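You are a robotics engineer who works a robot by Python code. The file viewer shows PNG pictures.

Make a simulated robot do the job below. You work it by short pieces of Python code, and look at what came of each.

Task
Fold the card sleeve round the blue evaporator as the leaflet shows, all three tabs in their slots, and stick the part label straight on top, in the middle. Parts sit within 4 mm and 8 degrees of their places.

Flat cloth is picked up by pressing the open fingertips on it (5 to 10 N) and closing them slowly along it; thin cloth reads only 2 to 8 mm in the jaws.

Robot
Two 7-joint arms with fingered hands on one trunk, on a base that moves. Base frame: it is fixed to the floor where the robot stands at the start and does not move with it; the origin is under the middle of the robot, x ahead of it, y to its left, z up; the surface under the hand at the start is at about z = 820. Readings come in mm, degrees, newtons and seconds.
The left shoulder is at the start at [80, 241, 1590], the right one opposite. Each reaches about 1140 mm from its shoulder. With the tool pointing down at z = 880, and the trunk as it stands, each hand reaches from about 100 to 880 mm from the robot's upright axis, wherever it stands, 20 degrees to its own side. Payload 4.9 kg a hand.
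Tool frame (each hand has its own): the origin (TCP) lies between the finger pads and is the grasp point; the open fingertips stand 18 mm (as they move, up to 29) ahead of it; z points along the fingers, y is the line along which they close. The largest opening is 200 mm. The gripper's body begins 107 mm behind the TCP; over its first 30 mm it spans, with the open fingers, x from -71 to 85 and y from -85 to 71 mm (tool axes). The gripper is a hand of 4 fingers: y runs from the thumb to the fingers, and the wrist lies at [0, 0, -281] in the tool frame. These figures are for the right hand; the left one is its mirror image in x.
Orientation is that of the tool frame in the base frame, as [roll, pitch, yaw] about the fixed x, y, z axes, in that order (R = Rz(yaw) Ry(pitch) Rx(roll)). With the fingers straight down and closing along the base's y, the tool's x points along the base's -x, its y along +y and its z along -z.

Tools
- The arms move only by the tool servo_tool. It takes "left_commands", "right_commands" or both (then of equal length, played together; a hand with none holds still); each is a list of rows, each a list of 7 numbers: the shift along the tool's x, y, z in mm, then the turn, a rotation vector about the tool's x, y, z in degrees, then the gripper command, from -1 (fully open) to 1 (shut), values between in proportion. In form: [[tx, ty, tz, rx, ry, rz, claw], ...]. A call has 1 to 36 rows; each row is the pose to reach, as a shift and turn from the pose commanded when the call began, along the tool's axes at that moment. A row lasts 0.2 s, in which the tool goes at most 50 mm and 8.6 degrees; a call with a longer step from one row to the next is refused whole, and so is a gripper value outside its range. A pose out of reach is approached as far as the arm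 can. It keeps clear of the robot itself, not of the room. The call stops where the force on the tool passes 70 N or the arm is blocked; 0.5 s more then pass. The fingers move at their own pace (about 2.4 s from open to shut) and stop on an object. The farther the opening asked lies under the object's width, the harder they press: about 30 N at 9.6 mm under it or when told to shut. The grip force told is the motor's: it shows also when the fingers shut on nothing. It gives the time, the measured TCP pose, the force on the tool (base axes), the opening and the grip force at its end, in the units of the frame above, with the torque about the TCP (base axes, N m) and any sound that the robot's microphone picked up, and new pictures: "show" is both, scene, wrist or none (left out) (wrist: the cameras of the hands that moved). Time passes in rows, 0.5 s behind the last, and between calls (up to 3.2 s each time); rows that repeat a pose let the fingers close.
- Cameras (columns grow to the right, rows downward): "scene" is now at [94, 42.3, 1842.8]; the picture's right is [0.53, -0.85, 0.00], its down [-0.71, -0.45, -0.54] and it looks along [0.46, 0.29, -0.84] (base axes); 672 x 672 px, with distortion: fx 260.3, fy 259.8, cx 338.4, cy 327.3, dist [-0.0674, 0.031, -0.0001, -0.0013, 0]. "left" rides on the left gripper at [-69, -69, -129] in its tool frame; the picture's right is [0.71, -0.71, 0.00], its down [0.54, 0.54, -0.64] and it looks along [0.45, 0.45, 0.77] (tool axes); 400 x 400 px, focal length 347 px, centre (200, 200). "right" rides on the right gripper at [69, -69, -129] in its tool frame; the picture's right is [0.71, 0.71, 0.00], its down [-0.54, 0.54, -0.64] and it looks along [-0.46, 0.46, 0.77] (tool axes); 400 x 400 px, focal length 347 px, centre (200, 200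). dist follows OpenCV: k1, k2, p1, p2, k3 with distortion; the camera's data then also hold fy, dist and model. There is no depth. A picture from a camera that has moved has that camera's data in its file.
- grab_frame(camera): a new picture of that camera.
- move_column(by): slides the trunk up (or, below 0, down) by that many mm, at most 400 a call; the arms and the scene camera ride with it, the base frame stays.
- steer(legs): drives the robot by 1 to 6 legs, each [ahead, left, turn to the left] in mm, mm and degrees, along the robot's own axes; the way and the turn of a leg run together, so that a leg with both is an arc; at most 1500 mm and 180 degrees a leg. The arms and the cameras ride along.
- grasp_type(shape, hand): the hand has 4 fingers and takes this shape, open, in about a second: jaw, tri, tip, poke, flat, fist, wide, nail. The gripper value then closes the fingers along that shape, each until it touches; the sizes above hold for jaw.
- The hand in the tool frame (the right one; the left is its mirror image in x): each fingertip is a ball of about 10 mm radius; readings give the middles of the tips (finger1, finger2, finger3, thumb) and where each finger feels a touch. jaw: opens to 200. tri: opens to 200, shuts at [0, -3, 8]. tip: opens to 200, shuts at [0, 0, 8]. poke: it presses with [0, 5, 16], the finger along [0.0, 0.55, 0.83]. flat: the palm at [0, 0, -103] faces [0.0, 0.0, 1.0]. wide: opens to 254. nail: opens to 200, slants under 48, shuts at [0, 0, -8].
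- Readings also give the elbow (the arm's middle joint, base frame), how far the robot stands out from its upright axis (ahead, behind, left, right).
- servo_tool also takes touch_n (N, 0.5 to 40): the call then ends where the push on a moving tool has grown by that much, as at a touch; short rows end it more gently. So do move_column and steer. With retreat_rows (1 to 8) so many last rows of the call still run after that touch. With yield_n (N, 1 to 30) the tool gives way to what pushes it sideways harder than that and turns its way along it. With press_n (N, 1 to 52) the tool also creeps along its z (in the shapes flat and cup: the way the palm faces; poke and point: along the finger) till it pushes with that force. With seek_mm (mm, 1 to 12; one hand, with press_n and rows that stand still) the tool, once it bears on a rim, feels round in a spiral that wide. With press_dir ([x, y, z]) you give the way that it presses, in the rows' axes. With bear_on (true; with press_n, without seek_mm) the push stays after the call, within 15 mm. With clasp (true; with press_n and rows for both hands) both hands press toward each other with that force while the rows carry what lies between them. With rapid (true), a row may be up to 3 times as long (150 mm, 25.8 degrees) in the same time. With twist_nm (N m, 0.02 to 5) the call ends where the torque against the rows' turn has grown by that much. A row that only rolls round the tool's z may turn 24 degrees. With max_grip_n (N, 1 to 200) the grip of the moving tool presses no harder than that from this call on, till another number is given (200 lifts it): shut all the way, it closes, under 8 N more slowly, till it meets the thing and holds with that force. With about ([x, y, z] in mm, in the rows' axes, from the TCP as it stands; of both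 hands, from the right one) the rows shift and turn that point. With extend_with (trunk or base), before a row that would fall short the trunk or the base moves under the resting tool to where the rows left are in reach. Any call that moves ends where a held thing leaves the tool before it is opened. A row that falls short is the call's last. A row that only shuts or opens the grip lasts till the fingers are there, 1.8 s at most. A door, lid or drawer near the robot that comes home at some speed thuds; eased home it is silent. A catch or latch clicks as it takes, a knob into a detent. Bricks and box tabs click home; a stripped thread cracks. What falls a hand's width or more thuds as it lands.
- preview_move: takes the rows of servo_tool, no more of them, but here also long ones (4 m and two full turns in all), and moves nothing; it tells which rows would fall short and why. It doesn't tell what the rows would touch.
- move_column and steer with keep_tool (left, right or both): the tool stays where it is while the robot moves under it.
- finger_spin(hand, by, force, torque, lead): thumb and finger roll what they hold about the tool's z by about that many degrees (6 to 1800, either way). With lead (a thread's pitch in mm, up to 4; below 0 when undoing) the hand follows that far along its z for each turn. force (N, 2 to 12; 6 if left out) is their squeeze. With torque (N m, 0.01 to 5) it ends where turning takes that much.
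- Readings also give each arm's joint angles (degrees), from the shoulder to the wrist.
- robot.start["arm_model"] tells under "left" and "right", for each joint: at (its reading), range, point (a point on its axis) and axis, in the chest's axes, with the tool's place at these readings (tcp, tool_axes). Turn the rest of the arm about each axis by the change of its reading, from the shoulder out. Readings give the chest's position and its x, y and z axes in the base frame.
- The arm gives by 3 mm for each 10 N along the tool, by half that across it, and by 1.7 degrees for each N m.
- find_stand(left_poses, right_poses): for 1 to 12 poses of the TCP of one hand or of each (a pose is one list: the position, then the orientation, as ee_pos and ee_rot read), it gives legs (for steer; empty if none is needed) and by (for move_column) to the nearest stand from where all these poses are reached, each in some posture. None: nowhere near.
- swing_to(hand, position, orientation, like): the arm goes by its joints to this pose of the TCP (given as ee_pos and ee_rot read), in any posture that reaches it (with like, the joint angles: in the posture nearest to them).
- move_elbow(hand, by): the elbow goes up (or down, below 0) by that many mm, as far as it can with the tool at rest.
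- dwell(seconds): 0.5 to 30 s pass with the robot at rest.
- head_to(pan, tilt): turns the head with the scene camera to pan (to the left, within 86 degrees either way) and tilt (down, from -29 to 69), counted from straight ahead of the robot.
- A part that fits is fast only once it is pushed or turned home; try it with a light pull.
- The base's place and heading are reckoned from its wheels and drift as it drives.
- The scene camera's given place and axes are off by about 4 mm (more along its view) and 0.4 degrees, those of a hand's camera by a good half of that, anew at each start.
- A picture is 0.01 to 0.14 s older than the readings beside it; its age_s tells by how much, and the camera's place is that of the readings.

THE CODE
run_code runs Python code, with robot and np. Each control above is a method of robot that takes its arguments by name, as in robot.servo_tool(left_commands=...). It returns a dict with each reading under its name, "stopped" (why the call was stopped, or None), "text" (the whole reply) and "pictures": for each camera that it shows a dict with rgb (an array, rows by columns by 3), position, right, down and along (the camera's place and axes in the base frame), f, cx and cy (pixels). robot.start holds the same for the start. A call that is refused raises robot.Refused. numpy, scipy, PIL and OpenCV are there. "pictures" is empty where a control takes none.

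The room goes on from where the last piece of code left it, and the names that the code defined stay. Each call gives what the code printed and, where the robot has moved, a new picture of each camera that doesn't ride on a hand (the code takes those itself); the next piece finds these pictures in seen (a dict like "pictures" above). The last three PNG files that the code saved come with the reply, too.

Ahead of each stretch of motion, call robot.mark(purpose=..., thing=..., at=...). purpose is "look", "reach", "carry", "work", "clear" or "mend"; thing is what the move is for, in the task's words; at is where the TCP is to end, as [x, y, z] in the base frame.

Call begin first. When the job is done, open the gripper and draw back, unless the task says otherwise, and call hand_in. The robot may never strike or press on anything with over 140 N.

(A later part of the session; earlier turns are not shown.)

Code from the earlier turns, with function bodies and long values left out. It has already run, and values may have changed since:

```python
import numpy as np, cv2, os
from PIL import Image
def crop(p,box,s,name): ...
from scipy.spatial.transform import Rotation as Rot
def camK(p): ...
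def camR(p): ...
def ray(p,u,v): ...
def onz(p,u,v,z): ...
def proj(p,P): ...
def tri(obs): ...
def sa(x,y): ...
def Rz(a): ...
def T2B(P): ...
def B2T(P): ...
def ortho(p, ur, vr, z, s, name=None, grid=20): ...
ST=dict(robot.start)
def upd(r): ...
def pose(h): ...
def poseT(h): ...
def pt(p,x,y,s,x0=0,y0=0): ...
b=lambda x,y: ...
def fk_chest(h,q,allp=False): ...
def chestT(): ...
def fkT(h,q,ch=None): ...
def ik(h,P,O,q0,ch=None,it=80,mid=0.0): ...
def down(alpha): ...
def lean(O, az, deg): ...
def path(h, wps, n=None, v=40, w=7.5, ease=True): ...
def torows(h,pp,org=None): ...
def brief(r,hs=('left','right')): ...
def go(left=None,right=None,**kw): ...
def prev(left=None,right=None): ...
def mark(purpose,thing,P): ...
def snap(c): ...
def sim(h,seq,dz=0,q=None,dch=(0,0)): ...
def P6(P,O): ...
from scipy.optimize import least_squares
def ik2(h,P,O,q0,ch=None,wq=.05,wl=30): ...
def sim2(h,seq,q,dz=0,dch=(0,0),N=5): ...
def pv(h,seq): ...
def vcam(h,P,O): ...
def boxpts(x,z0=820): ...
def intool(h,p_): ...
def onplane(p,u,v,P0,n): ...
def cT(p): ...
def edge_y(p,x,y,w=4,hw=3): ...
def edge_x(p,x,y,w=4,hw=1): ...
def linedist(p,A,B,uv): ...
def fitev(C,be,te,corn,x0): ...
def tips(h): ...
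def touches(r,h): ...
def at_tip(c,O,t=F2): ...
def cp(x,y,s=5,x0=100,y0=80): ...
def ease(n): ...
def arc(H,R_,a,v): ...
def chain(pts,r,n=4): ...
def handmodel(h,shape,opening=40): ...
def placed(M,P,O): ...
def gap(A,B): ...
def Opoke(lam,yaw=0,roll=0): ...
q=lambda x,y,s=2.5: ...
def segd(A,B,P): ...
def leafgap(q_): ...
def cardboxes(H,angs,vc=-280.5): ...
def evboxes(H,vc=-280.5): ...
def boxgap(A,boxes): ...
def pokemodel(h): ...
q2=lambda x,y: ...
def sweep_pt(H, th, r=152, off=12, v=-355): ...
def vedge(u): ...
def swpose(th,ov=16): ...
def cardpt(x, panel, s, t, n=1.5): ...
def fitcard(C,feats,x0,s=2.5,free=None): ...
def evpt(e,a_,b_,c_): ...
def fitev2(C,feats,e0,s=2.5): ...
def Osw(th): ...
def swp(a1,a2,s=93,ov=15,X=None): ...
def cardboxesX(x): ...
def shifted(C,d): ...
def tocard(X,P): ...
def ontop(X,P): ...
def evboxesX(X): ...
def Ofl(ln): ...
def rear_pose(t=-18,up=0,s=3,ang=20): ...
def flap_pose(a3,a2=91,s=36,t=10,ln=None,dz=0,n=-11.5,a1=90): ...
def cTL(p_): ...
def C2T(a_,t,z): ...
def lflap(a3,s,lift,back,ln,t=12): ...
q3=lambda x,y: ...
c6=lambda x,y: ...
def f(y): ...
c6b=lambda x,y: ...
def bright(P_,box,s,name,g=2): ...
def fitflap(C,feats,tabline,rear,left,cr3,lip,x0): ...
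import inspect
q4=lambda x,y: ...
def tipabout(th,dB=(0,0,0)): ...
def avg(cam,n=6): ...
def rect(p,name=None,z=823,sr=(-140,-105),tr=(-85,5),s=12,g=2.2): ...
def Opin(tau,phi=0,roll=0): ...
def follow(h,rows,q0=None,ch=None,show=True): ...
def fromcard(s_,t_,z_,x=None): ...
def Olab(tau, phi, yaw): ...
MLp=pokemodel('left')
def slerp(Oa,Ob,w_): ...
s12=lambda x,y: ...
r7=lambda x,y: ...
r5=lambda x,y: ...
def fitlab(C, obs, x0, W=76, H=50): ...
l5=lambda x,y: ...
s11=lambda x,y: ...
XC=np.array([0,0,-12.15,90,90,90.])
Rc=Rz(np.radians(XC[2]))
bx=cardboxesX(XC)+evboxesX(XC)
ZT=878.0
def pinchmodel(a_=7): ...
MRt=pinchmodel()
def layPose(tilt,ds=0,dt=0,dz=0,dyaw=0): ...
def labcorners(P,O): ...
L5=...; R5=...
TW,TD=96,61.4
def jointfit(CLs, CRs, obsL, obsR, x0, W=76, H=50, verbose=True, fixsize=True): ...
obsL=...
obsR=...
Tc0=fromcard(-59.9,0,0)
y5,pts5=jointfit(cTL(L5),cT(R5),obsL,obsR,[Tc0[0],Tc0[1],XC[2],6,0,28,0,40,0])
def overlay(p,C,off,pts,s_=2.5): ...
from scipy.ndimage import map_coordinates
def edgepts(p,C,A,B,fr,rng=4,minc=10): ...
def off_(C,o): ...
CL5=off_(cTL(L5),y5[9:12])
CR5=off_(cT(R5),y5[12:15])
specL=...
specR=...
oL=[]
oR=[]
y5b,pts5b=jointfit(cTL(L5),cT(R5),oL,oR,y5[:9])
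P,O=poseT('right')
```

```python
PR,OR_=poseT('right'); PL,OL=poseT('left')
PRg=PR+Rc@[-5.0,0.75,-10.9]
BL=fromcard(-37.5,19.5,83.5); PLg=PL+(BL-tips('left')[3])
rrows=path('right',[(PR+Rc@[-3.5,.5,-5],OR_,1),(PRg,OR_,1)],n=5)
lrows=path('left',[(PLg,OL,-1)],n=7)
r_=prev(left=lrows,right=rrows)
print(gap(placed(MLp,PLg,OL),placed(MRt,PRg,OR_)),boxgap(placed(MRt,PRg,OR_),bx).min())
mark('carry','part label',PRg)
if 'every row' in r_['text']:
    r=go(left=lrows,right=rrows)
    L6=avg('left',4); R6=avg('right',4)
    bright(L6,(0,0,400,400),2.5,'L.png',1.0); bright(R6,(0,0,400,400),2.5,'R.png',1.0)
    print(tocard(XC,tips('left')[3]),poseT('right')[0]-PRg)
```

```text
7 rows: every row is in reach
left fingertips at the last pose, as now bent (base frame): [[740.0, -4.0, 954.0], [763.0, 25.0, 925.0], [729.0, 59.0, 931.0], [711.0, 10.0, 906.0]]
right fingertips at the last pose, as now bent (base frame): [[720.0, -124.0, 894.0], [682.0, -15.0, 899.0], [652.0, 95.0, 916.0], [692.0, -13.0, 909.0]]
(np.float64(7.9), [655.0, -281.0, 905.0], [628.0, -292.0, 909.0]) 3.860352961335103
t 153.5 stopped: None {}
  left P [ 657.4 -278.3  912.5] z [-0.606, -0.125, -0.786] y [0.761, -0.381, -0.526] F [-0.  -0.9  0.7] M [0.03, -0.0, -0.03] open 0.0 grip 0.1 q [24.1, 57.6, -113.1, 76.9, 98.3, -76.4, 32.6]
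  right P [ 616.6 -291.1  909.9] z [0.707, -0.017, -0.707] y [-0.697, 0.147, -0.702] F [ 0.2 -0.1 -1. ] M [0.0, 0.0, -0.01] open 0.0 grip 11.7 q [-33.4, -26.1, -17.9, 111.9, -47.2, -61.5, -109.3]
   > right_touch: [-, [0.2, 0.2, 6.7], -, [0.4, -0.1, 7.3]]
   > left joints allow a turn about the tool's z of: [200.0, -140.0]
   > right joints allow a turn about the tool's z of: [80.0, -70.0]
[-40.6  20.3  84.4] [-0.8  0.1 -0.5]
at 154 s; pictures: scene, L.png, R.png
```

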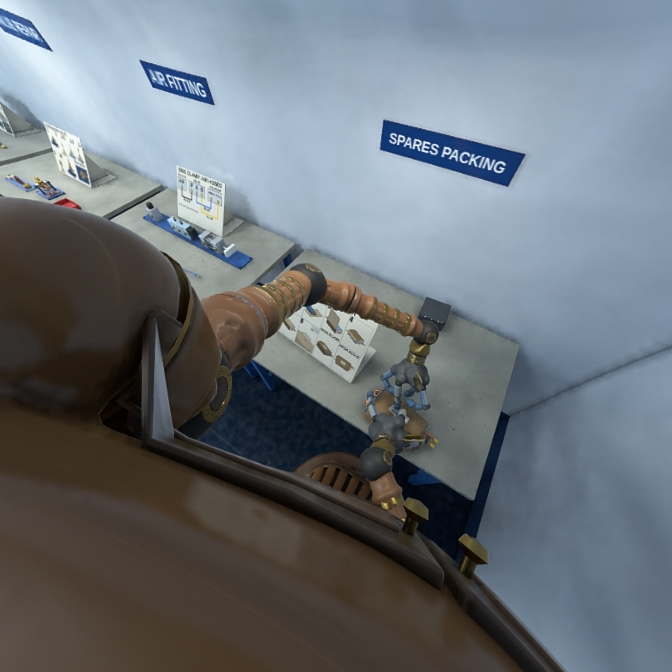

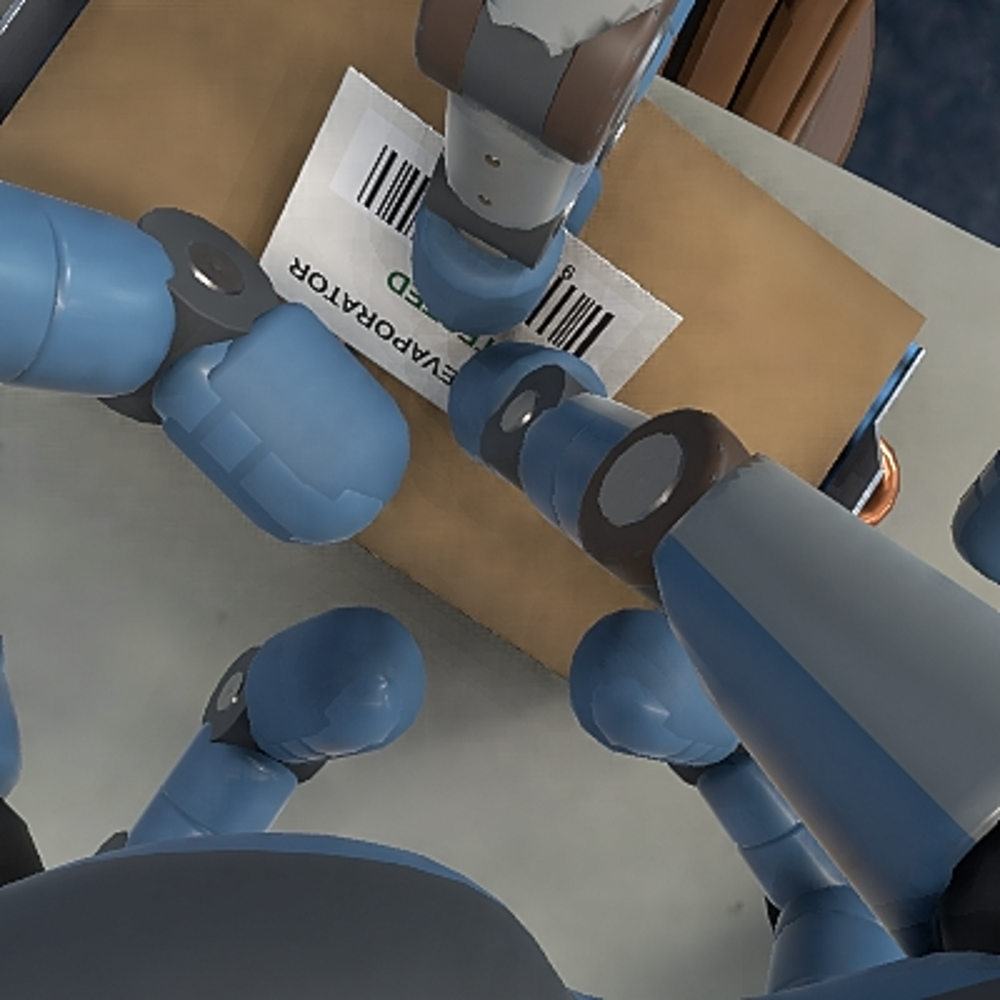

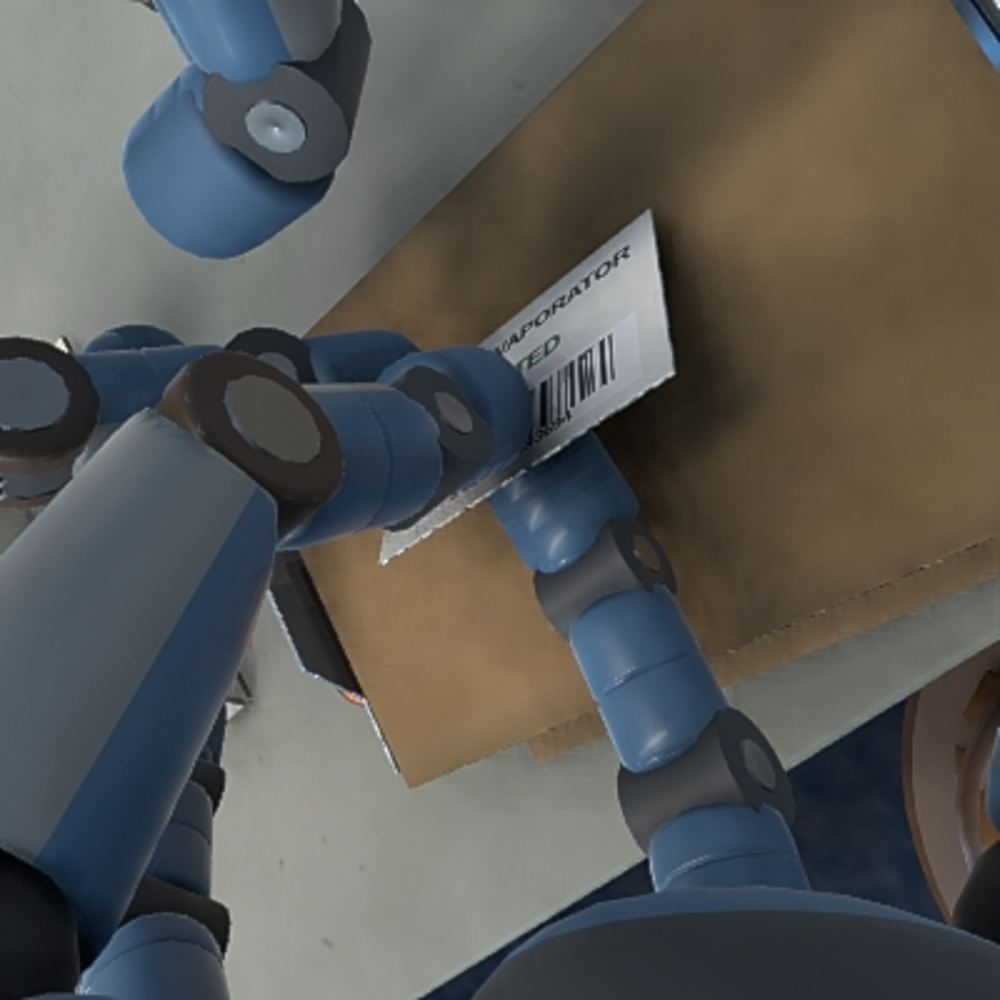

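```python
def autofit(Lp,Rp,obsL,obsR,specL,specR,x0,show=True):
    CLx=cTL(Lp) if Lp is not None else None; CRx=cT(Rp) if Rp is not None else None
    y,pts=jointfit(CLx,CRx,obsL,obsR,x0,verbose=False)
    oL=[];oR=[]
    for p,C,o3,spec,o in((Lp,CLx,y[9:12],specL,oL),(Rp,CRx,y[12:15],specR,oR)):
        if p is None: continue
        for k,fr in spec.items():
            e=edgepts(p,off_(C,o3),pts[k[0]],pts[k[1]],fr,rng=3); o+=[(k,x_[0]) for x_ in e]
    y,pts=jointfit(CLx,CRx,oL,oR,y[:9])
    if show:
        if Lp is not None: Image.fromarray(overlay(Lp,CLx,y[9:12],pts)).save('L.png')
        if Rp is not None: Image.fromarray(overlay(Rp,CRx,y[12:15],pts)).save('R.png')
    return y,pts
obsL=[('NR',q(350,67)),('NL',q(683,318)),(('FR','NR'),q(260,260)),(('NL','FL'),q(614,397)),(('FR','FL'),q(445,410)),(('FR','FL'),q(350,347)),
 ('tNL',q(925,319)),(('tNL','tNR'),q(645,97)),(('tFL','tFR'),q(355,543)),(('tFL','tFR'),q(568,680)),(('tFR','tNR'),q(92,0)),(('tFR','tNR'),q(0,125)),(('tNL','tFL'),q(820,485))]
obsR=[('FR',q(650,208)),('NR',q(676,373)),('NL',q(379,565)),(('FR','FL'),q(480,345)),
 ('tNL',q(411,788)),(('tNL','tNR'),q(1000,533)),(('tFL','tFR'),q(645,0)),(('tFL','tFR'),q(305,333)),(('tFR','tNR'),q(951,0)),(('tFR','tNR'),q(1000,72)),(('tFL','tNL'),q(302,550))]
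specL={('FR','NR'):[.15,.4,.65,.85],('NL','FL'):[.1,.3,.5],('FR','FL'):[.35,.45,.55],('NR','NL'):[.1,.2,.72,.8,.92],('tNL','tNR'):[.03,.12,.22,.32],('tFL','tFR'):[.12,.2,.28,.36],('tFR','tNR'):[.2,.25,.3,.35,.4],('tNL','tFL'):[.03,.06,.1,.2,.3]}
y6,pts6=autofit(L6,R6,obsL,obsR,specL,specR,[626.6,-294.4,-11.8,5,0,18,0,40,0],show=False)
print({k:tocard(XC,v).round(1) for k,v in pts6.items()})
print([tocard(XC,t_).round(1) for t_ in tips('right')])
```

```text
top [ 626.3 -293.6  -11.7] label [ 5.8  0.2 18.4 -0.3 40.1 -0.9] +- [0.1 0.1 0.3 0.5 0.4 0.3] offs [-1.4  0.6 -0.   1.4 -0.6  0.5] size [75.8 49.6 60. ] maxres px 1.045
FR [ 24.3 -38.    2.6]
FL [25.2 37.8  2.2]
{'FR': array([-38. , -37.7,  59.1]), 'NR': array([-76. , -37.4,  91. ]), 'NL': array([-75.6,  38.4,  90.7]), 'FL': array([-37.7,  38.1,  58.7]), 'tFR': array([ -1.8, -95.4,  56.5]), 'tNR': array([-121.9,  -96.4,   56.5]), 'tNL': array([-123.5,   95.6,   56.5]), 'tFL': array([-3.4, 96.6, 56.5])}
[array([ -57.3, -112. ,   73.9]), array([-72.8,   1.1,  78.8]), array([-79.5, 115.5,  95.1]), array([-62.4,   0.6,  88. ])]
at 154 s; pictures: none, as the robot has not moved
```

```python
PR,OR_=poseT('right'); PL,OL=poseT('left')
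PRg=PR+[0,0,-2.3]; PLg=PL+Rc@[1.5,0,-9]
mark('carry','part label',PRg)
r=go(left=path('left',[(PLg,OL,-1)],n=4),right=path('right',[(PRg,OR_,1)],n=3),touch_n=4)
print(tocard(XC,tips('left')[3]),poseT('right')[0]-PRg)
L7=avg('left',3); R7=avg('right',3)
y7,pts7=autofit(L7,R7,[],obsR[:4],specL,specR,y6[:9],show=False) if False else (None,None)
Image.fromarray(np.hstack([cv2.resize(p['rgb'],None,fx=2,fy=2,interpolation=cv2.INTER_CUBIC) for p in (L7,R7)])).save('LR.png')
```

```text
t 154.7 stopped: None {}
  left P [ 660.5 -278.8  902.9] z [-0.606, -0.125, -0.786] y [0.761, -0.381, -0.526] F [0.3 0.2 0.7] M [-0.03, 0.03, 0.01] open 0.0 grip 0.0 q [23.3, 56.8, -112.8, 74.9, 98.2, -76.4, 31.5]
  right P [ 618.  -291.   907.8] z [0.71, -0.016, -0.704] y [-0.695, 0.149, -0.704] F [0.2 0.8 1.2] M [0.0, -0.02, 0.0] open 0.0 grip 11.9 q [-33.4, -26.0, -17.8, 111.5, -47.4, -61.2, -109.0]
   > right_touch: [-, [-0.3, 0.8, 7.1], -, [0.5, 0.0, 7.2]]
   > left joints allow a turn about the tool's z of: [200.0, -140.0]
   > right joints allow a turn about the tool's z of: [80.0, -70.0]
[-37.5  20.5  74.8] [1.3 0.1 0.2]
at 155 s; pictures: scene, LR.png
```

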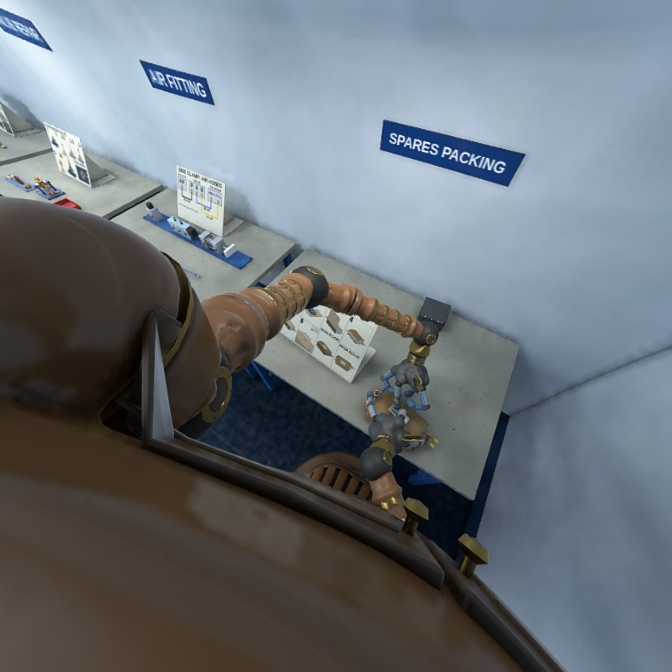

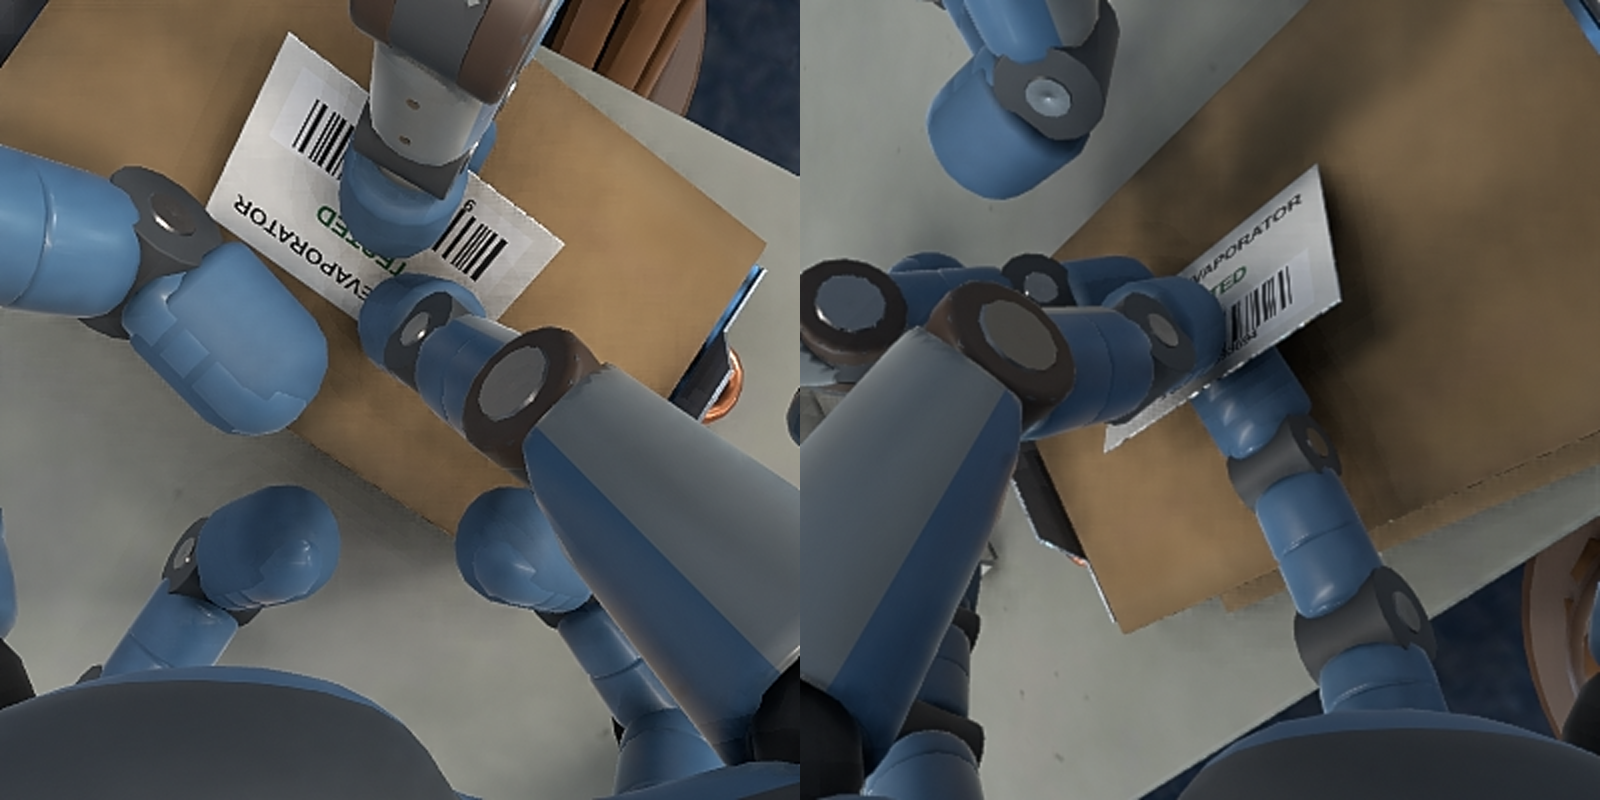

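```python
q2=lambda x,y:(x/2-.5,y/2-.5); q2r=lambda x,y:((x-800)/2-.5,y/2-.5)
obsL=[('NR',q2(290,32)),('NL',q2(565,245)),('FR',q2(205,209)),(('NL','FL'),q2(500,320)),(('FR','FL'),q2(358,320)),
 ('tNL',q2(767,244)),(('tNL','tNR'),q2(535,56)),(('tFL','tFR'),q2(288,428)),(('tFL','tFR'),q2(455,538)),(('tFR','tNR'),q2(50,0)),(('tFR','tNR'),q2(0,70)),(('tNL','tFL'),q2(670,395))]
obsR=[('FR',q2r(1317,164)),('NR',q2r(1340,299)),('NL',q2r(1103,452)),
 ('tNL',q2r(1124,633)),(('tNL','tNR'),q2r(1600,428)),(('tFL','tFR'),q2r(1310,0)),(('tFL','tFR'),q2r(1050,255)),(('tFR','tNR'),q2r(1562,0)),(('tFR','tNR'),q2r(1600,55)),(('tFL','tNL'),q2r(1035,442))]
specL[('FR','FL')]=[.1,.35,.45,.55]
y7,pts7=autofit(L7,R7,obsL,obsR,specL,specR,y6[:9],show=False)
print({k:tocard(XC,v).round(1) for k,v in pts7.items()})
```

```text
top [ 627.  -293.9  -11.7] label [ 6.4  0.5 16.8  0.1 38.  -0.8] +- [0.1 0.1 0.3 0.5 0.4 0.3] offs [-2.1  0.1  1.   2.1 -0.1  1.9] size [75.9 49.6 60.1] maxres px 0.98
FR [ 25.4 -37.7   1.4]
FL [26.4 38.2  1.5]
{'FR': array([-36.2, -37.6,  57.9]), 'NR': array([-75.2, -37.4,  88.5]), 'NL': array([-74.8,  38.5,  88.6]), 'FL': array([-35.7,  38.3,  58. ]), 'tFR': array([ -0.9, -95.6,  56.5]), 'tNR': array([-121.2,  -96.6,   56.5]), 'tNL': array([-122.8,   95.4,   56.5]), 'tFL': array([-2.5, 96.4, 56.5])}
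at 155 s; pictures: none, as the robot has not moved
```

```python
PL,OL=poseT('left')
dvec=Rc@np.array([-np.sin(np.radians(26)),0,-np.cos(np.radians(26))])
Pg=PL+Rc@[-2,0,0]
mark('work','part label, pin its far edge',Pg+3*dvec)
r=go(left=[(PL+Rc@[-1,0,0],OL,-1)]+[(Pg,OL,-1)]*4,press_n=3,press_dir=[float(k) for k in OL.T@dvec],bear_on=True)
print(tocard(XC,tips('left')[3]),B2T(ST['right_wrist_force']))
L8=avg('left',3); R8=avg('right',3)
Image.fromarray(np.hstack([cv2.resize(p['rgb'],None,fx=2,fy=2,interpolation=cv2.INTER_CUBIC) for p in (L8,R8)])).save('LR.png')
```

```text
t 156.0 stopped: None {}
  left P [ 657.8 -277.5  902.1] z [-0.606, -0.125, -0.786] y [0.761, -0.381, -0.526] F [ 0.2 -1.4  1.6] M [0.03, 0.02, -0.04] open 0.0 grip 0.0 q [23.7, 56.7, -113.0, 75.3, 97.8, -76.2, 31.7]
   > left_touch: [-, -, -, [6.2, 0.4, 18.6]]
   > right_touch: [-, [-0.2, 0.8, 6.6], -, [0.4, 0.3, 6.7]]
   > left joints allow a turn about the tool's z of: [200.0, -140.0]
[-39.1  20.1  74. ] [-0.4 -0.  -0.4]
at 156 s; pictures: scene, LR.png
```

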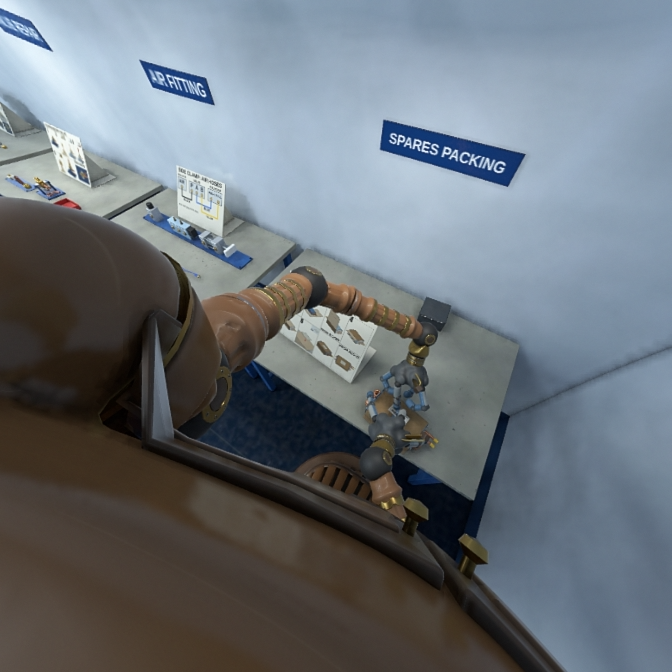

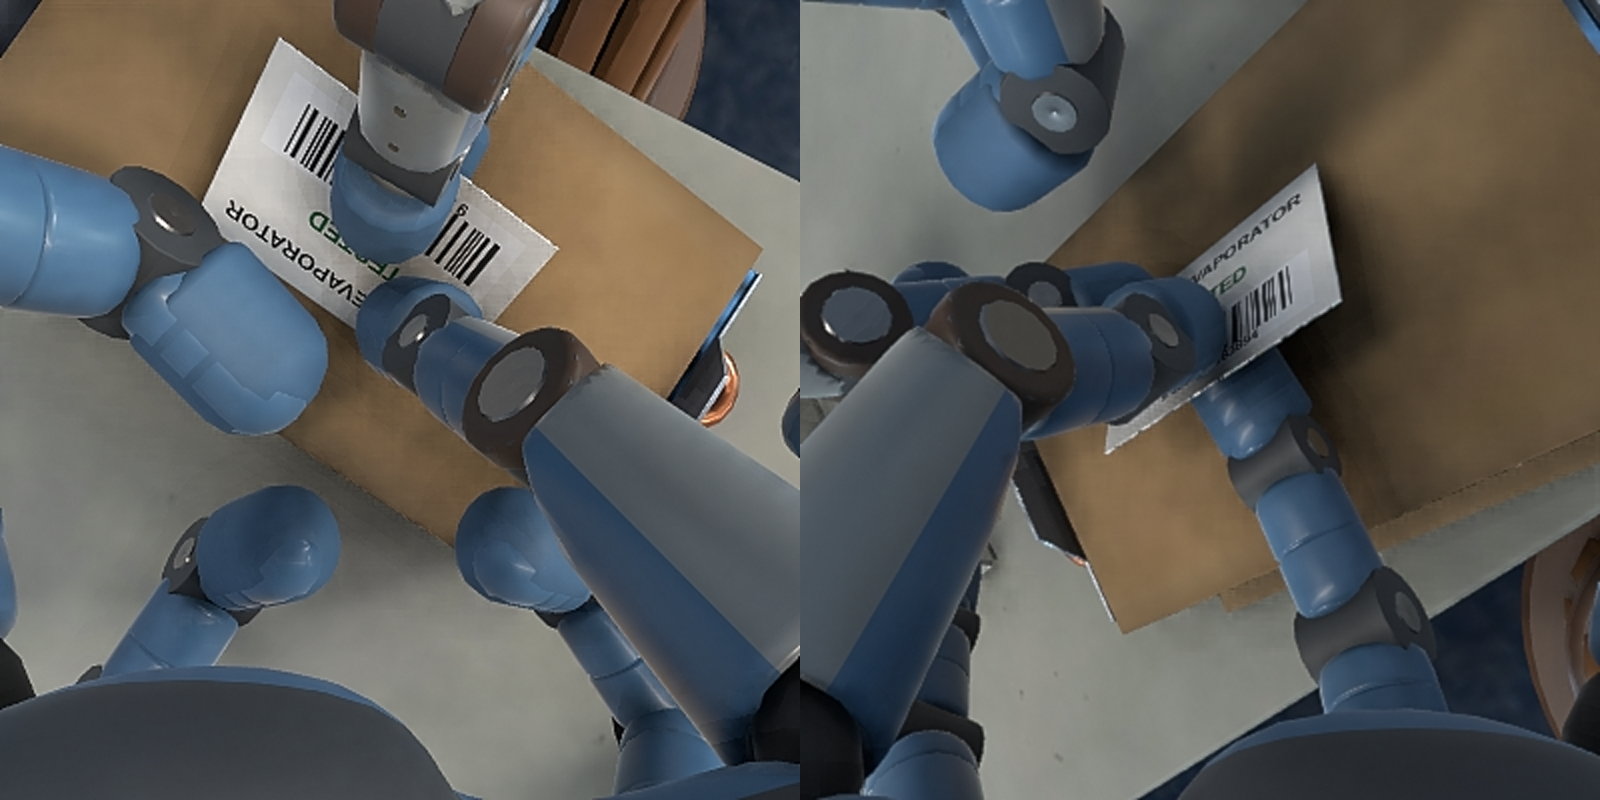

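```python
PR,OR_=poseT('right')
print(gap(placed(MLp,*poseT('left')),placed(pinchmodel(12.5),PR,OR_)))
Pg=PR+Rc@[-8,0,0]
mark('clear','part label',Pg)
rows=[(PR,OR_,.945),(PR,OR_,.945)]+[(PR+Rc@[-d_,0,0],OR_,.945) for d_ in (1.5,3.5,6,8)]
r=go(right=rows)
print(ST['right_fingertips'],tocard(XC,tips('left')[3]),B2T(ST['left_wrist_force']))
L9=avg('left',3); R9=avg('right',3)
Image.fromarray(np.hstack([cv2.resize(p['rgb'],None,fx=2,fy=2,interpolation=cv2.INTER_CUBIC) for p in (L9,R9)])).save('LR.png')
```

```text
(np.float64(6.6), [653.0, -275.0, 905.0], [632.0, -293.0, 910.0])
t 158.3 stopped: None {}
  right P [ 610.7 -289.4  907.3] z [0.709, -0.017, -0.705] y [-0.696, 0.147, -0.703] F [0.3 0.5 0.1] M [-0.03, -0.02, 0.0] open 6.8 grip 0.1 q [-33.5, -26.4, -18.6, 111.6, -48.1, -61.6, -108.2]
   > left_touch: [-, -, -, [6.7, -2.2, 19.8]]
   > right_touch: [-, [-1.1, 2.0, 5.6], -, -]
   > right joints allow a turn about the tool's z of: [70.0, -70.0]
[[114.3, -0.4, 6.0], [-0.6, 11.1, 7.3], [-115.3, -0.1, 5.7], [0.2, -9.2, 6.3]] [-40.4  20.9  71.1] [-0.1  0.2  2.5]
at 158 s; pictures: scene, LR.png
```

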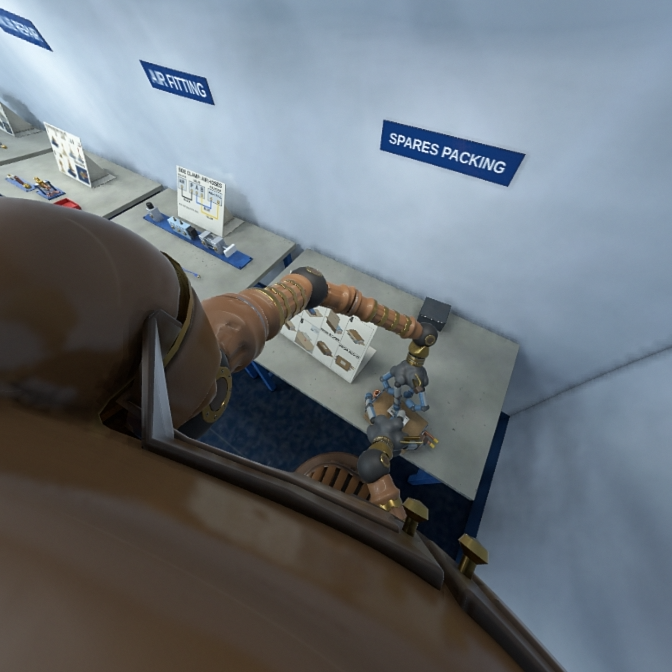

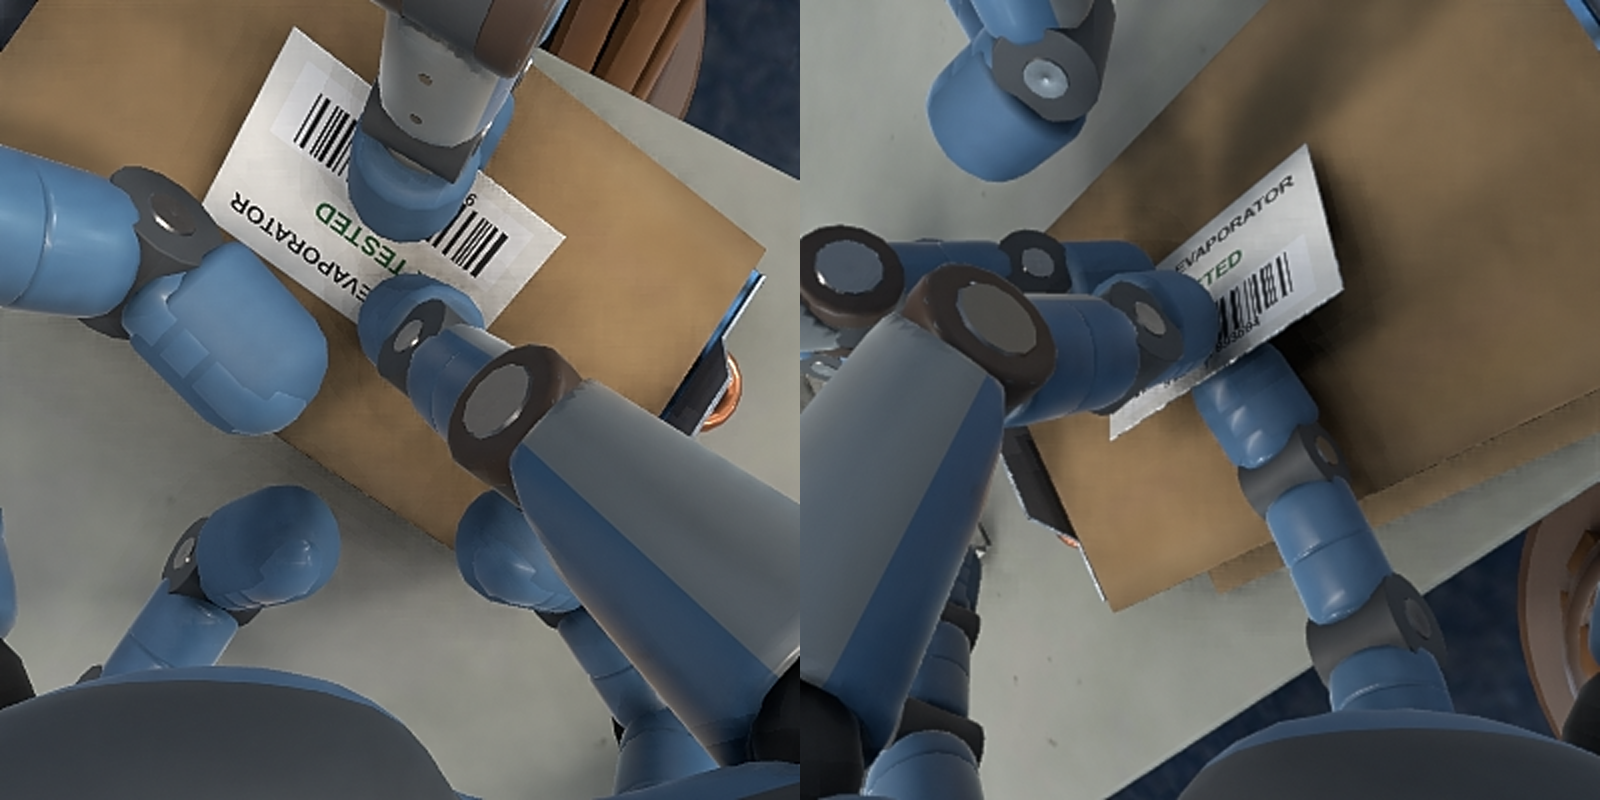

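```python
obsL=[('NR',q2(295,27)),('NL',q2(567,238)),('FR',q2(202,206)),(('NL','FL'),q2(487,332)),(('FR','FL'),q2(358,324)),
 ('tNL',q2(766,248)),(('tNL','tNR'),q2(530,54)),(('tFL','tFR'),q2(275,435)),(('tFL','tFR'),q2(455,551)),(('tFR','tNR'),q2(40,0)),(('tFR','tNR'),q2(0,55)),(('tNL','tFL'),q2(660,415))]
obsR=[('FR',q2r(1306,143)),('NR',q2r(1343,290)),('NL',q2r(1110,441)),
 ('tNL',q2r(1114,611)),(('tNL','tNR'),q2r(1600,387)),(('tFL','tFR'),q2r(1275,0)),(('tFL','tFR'),q2r(1045,228)),(('tFR','tNR'),q2r(1563,0)),(('tFR','tNR'),q2r(1600,53)),(('tFL','tNL'),q2r(1025,425))]
y9,pts9=autofit(L9,R9,obsL,obsR,specL,specR,y7[:9],show=False)
print({k:tocard(XC,v).round(1) for k,v in pts9.items()})
P,O=poseT('left'); print('nail',tocard(XC,P+O@[6.7,-2.2,19.8]),[tocard(XC,t_).round(1) for t_ in tips('right')])
```

```text
top [ 626.9 -293.8  -11.6] label [ 2.8  0.4 14.6  0.2 31.6 -1.1] +- [0.1 0.1 0.3 0.5 0.4 0.2] offs [-2.4  0.3  0.4  2.4 -0.3  1.8] size [75.9 49.6 60.1] maxres px 0.65
FR [ 23.1 -37.9   1.5]
FL [24.8 37.9  1.7]
{'FR': array([-38.6, -37.7,  58. ]), 'NR': array([-80.8, -37.2,  84. ]), 'NL': array([-79.8,  38.6,  84.2]), 'FL': array([-37.6,  38.2,  58.2]), 'tFR': array([ -1. , -95.4,  56.5]), 'tNR': array([-121.3,  -96.5,   56.5]), 'tNL': array([-123. ,   95.5,   56.5]), 'tFL': array([-2.7, 96.6, 56.5])}
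nail [-47.8  24.8  61.7] [array([ -63.5, -111.6,   71.3]), array([-81.6,   2.4,  72.9]), array([-85.6, 115.9,  92.5]), array([-67.8,   1.5,  87.8])]
at 158 s; pictures: none, as the robot has not moved
```

```python
PR,OR_=poseT('right')
ds_=[1.5,3.5,5.8,8.1,10.4,12.7,15,17.3,19.6,22.5,27]
rows=[(PR+Rc@[-d_,0,0],OR_,.945) for d_ in ds_]
for k,(d_,t_,z_) in enumerate(((33,0,5),(39,-4,18),(43,-12,38),(45,-22,58),(45,-28,70))): rows.append((PR+Rc@[-d_,t_,z_],OR_,.945-.03*(k+1)))
r_=prev(right=rows)
print([float(gap(placed(MLp,*poseT('left')),placed(pinchmodel(14),P,O))[0]) for P,O,c in rows])
print([round(float(boxgap(placed(pinchmodel(11),P,O),bx).min()),1) for P,O,c in rows])
if 'every row' in r_['text']:
    mark('clear','part label',rows[-1][0])
    r=go(right=rows)
    print(ST['right_fingertips'],tocard(XC,tips('left')[3]),B2T(ST['left_wrist_force']))
    L10=avg('left',3); R10=avg('right',3)
    Image.fromarray(np.hstack([cv2.resize(p['rgb'],None,fx=2,fy=2,interpolation=cv2.INTER_CUBIC) for p in (L10,R10)])).save('LR.png')
```

```text
16 rows: every row is in reach
right fingertips at the last pose, as now bent (base frame): [[674.0, -162.0, 962.0], [633.0, -54.0, 964.0], [606.0, 57.0, 983.0], [647.0, -51.0, 980.0]]
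[12.8, 14.2, 16.0, 17.8, 19.6, 21.5, 23.5, 25.4, 27.4, 30.0, 34.0, 39.1, 46.6, 58.3, 68.4, 72.2]
[1.9, 1.9, 1.9, 1.9, 1.9, 1.9, 1.9, 1.9, 1.9, 1.9, 1.9, 5.1, 18.8, 40.4, 62.5, 74.5]
t 162.0 stopped: None {}
  right P [ 560.3 -307.   978.1] z [0.709, -0.015, -0.705] y [-0.696, 0.15, -0.703] F [-0.5  0.3  0.2] M [0.01, -0.01, 0.01] open 19.9 grip 0.1 q [-35.5, -33.2, -21.3, 124.5, -50.1, -68.1, -111.0]
   > left_touch: [-, -, -, [4.6, -1.0, 20.8]]
   > right joints allow a turn about the tool's z of: [50.0, -70.0]
[[146.0, 0.2, -13.1], [0.5, 20.1, 7.6], [-145.7, 0.5, -12.7], [0.2, -20.3, 7.6]] [-43.1  20.7  65. ] [ 0.9 -1.3  1.2]
at 162 s; pictures: scene, LR.png
```

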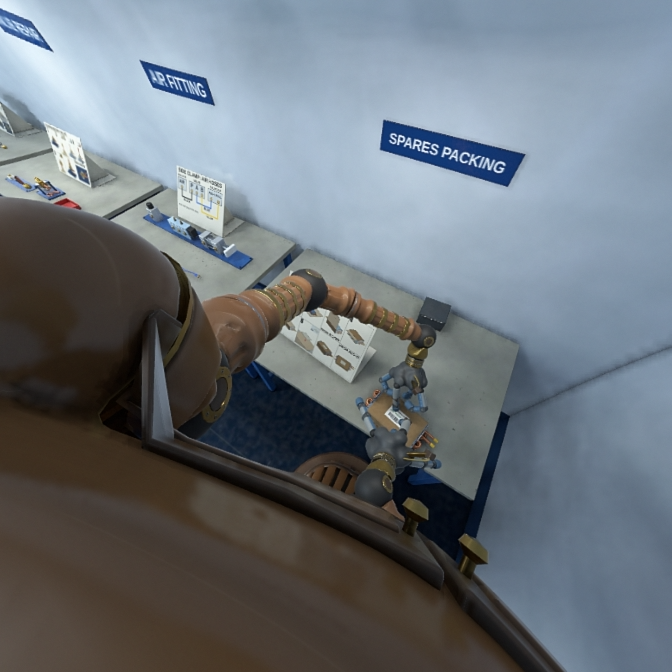

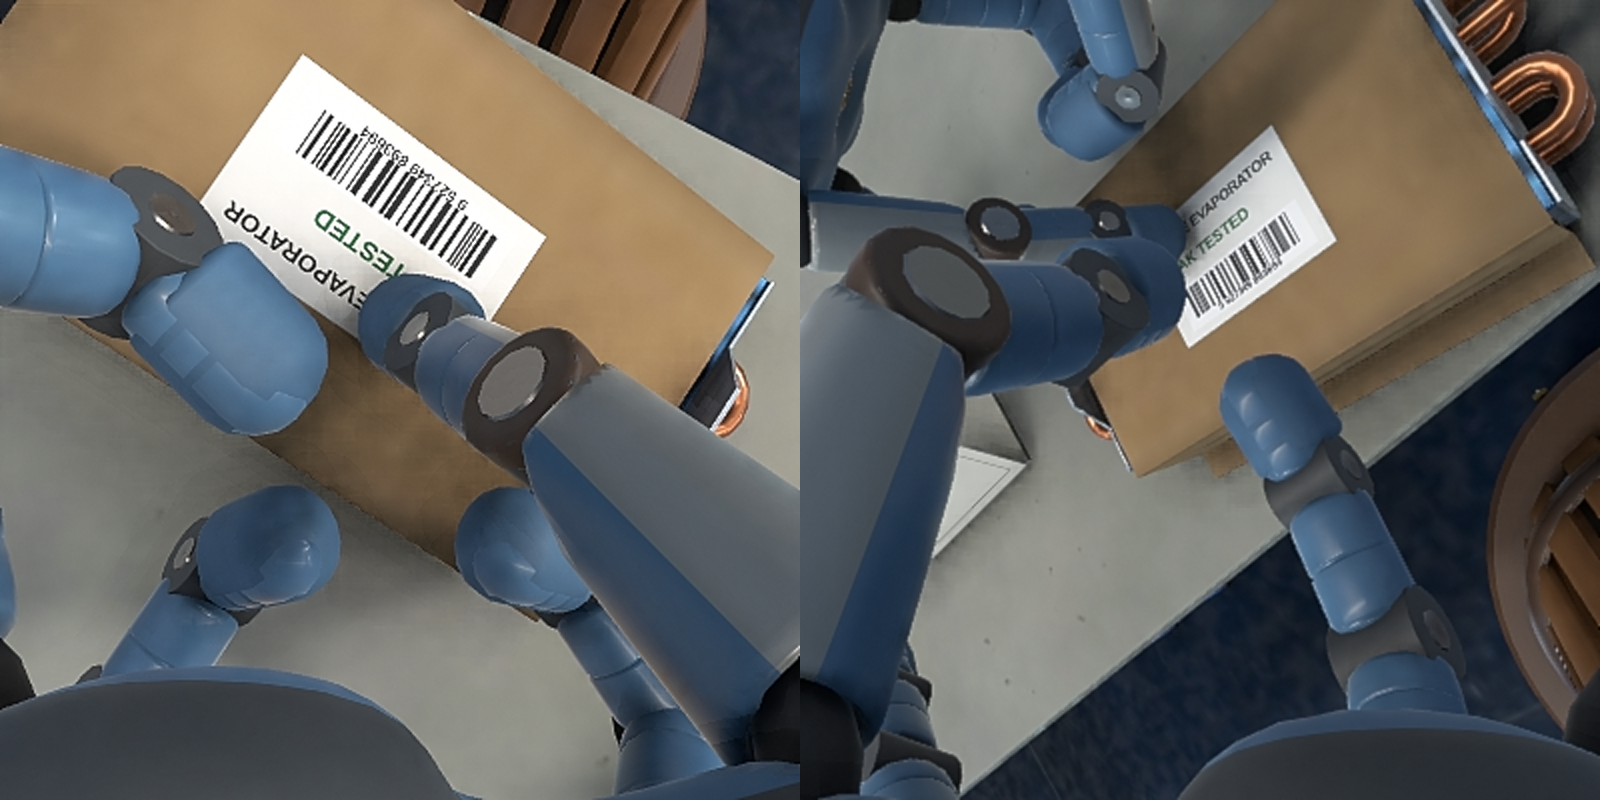

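```python
obsL=[('NR',q2(303,54)),('NL',q2(546,237)),('FR',q2(200,203)),(('NL','FL'),q2(493,320)),(('FR','FL'),q2(358,338)),
 ('tNL',q2(774,257)),(('tNL','tNR'),q2(455,0)),(('tFL','tFR'),q2(250,437)),(('tFL','tFR'),q2(458,570)),(('tFR','tNR'),q2(18,0)),(('tNL','tFL'),q2(680,405))]
obsR=[('FR',q2r(1271,125)),('NR',q2r(1337,240)),('NL',q2r(1189,348)),
 ('tNL',q2r(1137,477)),('tNR',q2r(1552,222)),(('tFL','tFR'),q2r(1275,0)),(('tFL','tFR'),q2r(1082,200)),(('tFR','tNR'),q2r(1413,0)),(('tFL','tNL'),q2r(1090,375))]
specL2=dict(specL); specL2[('NR','NL')]=[.1,.3,.5,.7,.9]; specL2[('tFR','tNR')]=[.25,.28,.31]; specL2[('tNL','tNR')]=[.03,.15,.3,.45]; specL2[('tFL','tFR')]=[.2,.28,.36,.42]
specR2={('FR','NR'):[.15,.4,.65,.85],('FR','FL'):[.08,.3,.5],('NR','NL'):[.08,.3,.6,.9],('tNL','tNR'):[.03,.12,.65,.75,.9],('tFL','tFR'):[.3,.55,.7,.8],('tFR','tNR'):[.35,.45,.55,.7,.9],('tNL','tFL'):[.03,.1,.2,.3]}
y10,pts10=autofit(L10,R10,obsL,obsR,specL2,specR2,[*y9[:3],0,0,1,0,0,0],show=True)
print({k:tocard(XC,v).round(1) for k,v in pts10.items()})
```

```text
top [ 626.6 -293.2  -11.8] label [-1.9  0.2  3.4 -0.5 -4.7 -0.1] +- [0.1 0.2 0.5 0.7 0.7 0.3] offs [-1.7 -0.5  2.9  1.7  0.5  0.5] size [75.7 47.7 60.4] maxres px 0.9
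FR [ 21.8 -37.7   5.7]
FL [22. 38.  5.]
{'FR': array([-40.4, -37.1,  62.2]), 'NR': array([-88. , -37.3,  58.3]), 'NL': array([-88.3,  38.4,  57.6]), 'FL': array([-40.7,  38.6,  61.5]), 'tFR': array([ -1.4, -95.1,  56.5]), 'tNR': array([-122.2,  -95.9,   56.5]), 'tNL': array([-123.5,   96.1,   56.5]), 'tFL': array([-2.6, 96.9, 56.5])}
at 162 s; pictures: L.png, R.png
```

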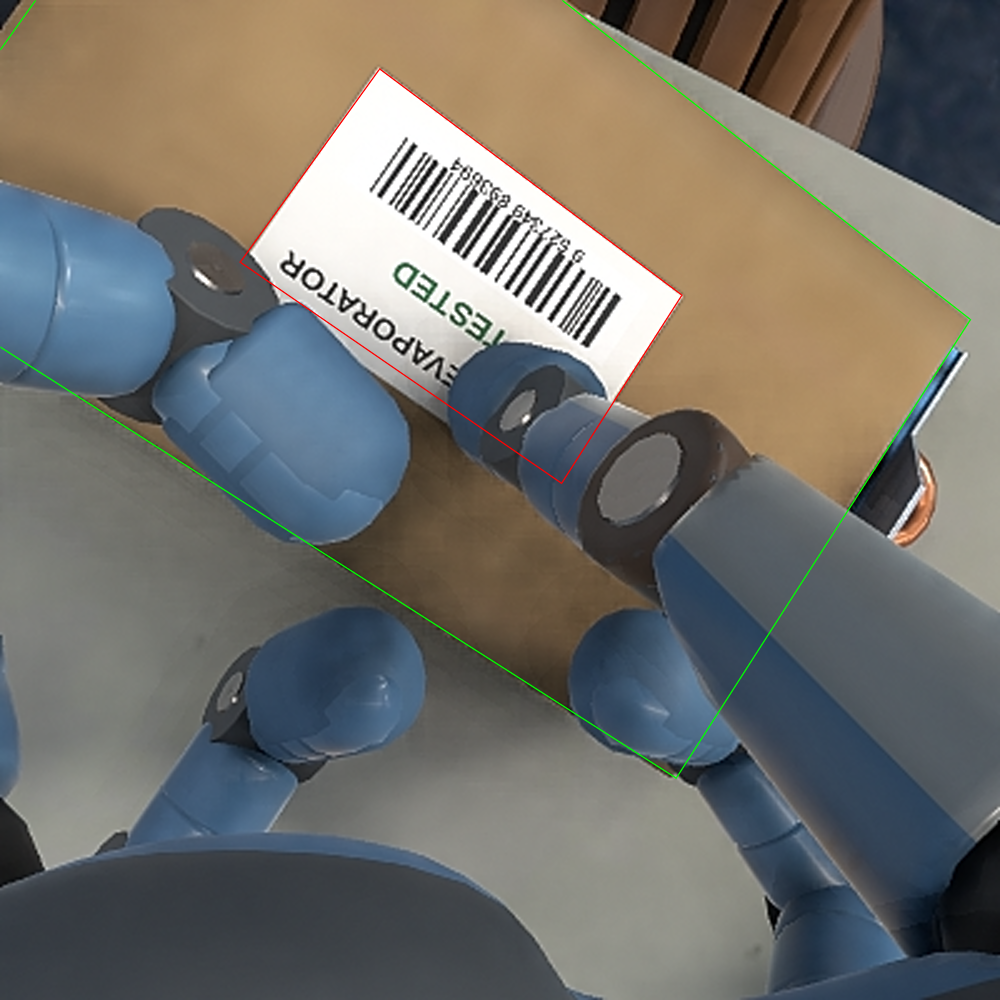

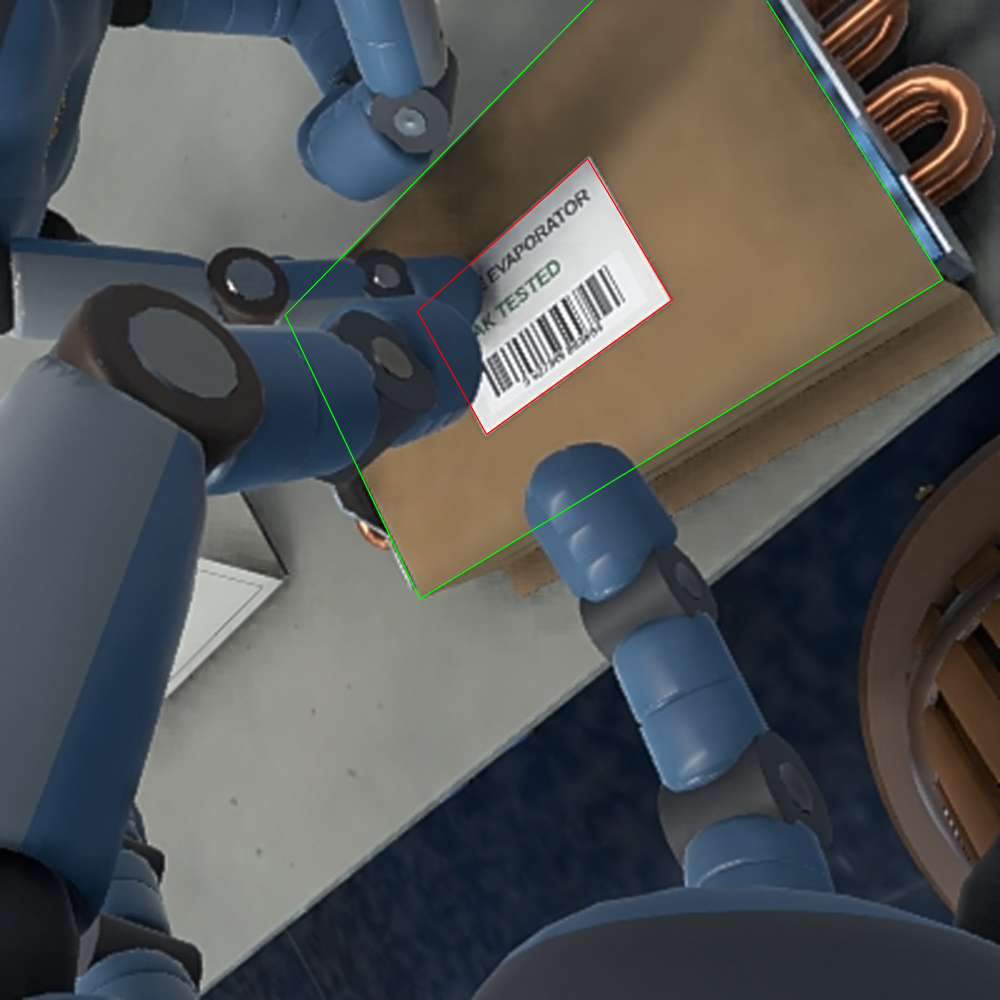

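```python
obsL=[('NR',q2(303,54)),('NL',q2(546,237)),(('FR','NR'),q2(200,203)),(('NL','FL'),q2(493,320)),(('FR','FL'),q2(358,338)),(('FR','FL'),q2(325,315)),
 ('tNL',q2(774,257)),(('tNL','tNR'),q2(455,0)),(('tFL','tFR'),q2(250,437)),(('tFL','tFR'),q2(458,570)),(('tFR','tNR'),q2(18,0)),(('tNL','tFL'),q2(680,405))]
specL2[('FR','FL')]=[.46,.5,.54,.58]
y10,pts10=autofit(L10,R10,obsL,obsR,specL2,specR2,[*y9[:3],0,0,1,0,0,0],show=True)
print({k:tocard(XC,v).round(1) for k,v in pts10.items()})
P,O=poseT('left'); print('nail',tocard(XC,P+O@[4.6,-1.0,20.8]))
```

```text
top [ 626.5 -293.5  -11.6] label [-0.6  0.6  1.6 -0.7  0.3 -0.3] +- [0.1 0.2 0.4 0.7 0.7 0.2] offs [-2.  -0.1  1.9  2.   0.1  0.2] size [75.9 49.9 60.2] maxres px 0.92
FR [ 24.2 -37.5   1.9]
FL [24.6 38.4  1. ]
{'FR': array([-37.9, -37. ,  58.4]), 'NR': array([-87.8, -37.1,  58.6]), 'NL': array([-88.1,  38.7,  57.7]), 'FL': array([-38.2,  38.9,  57.5]), 'tFR': array([ -1.4, -95.2,  56.5]), 'tNR': array([-121.8,  -96.3,   56.5]), 'tNL': array([-123.5,   95.7,   56.5]), 'tFL': array([-3.1, 96.8, 56.5])}
nail [-51.3  22.1  54. ]
at 162 s; pictures: L.png, R.png
```

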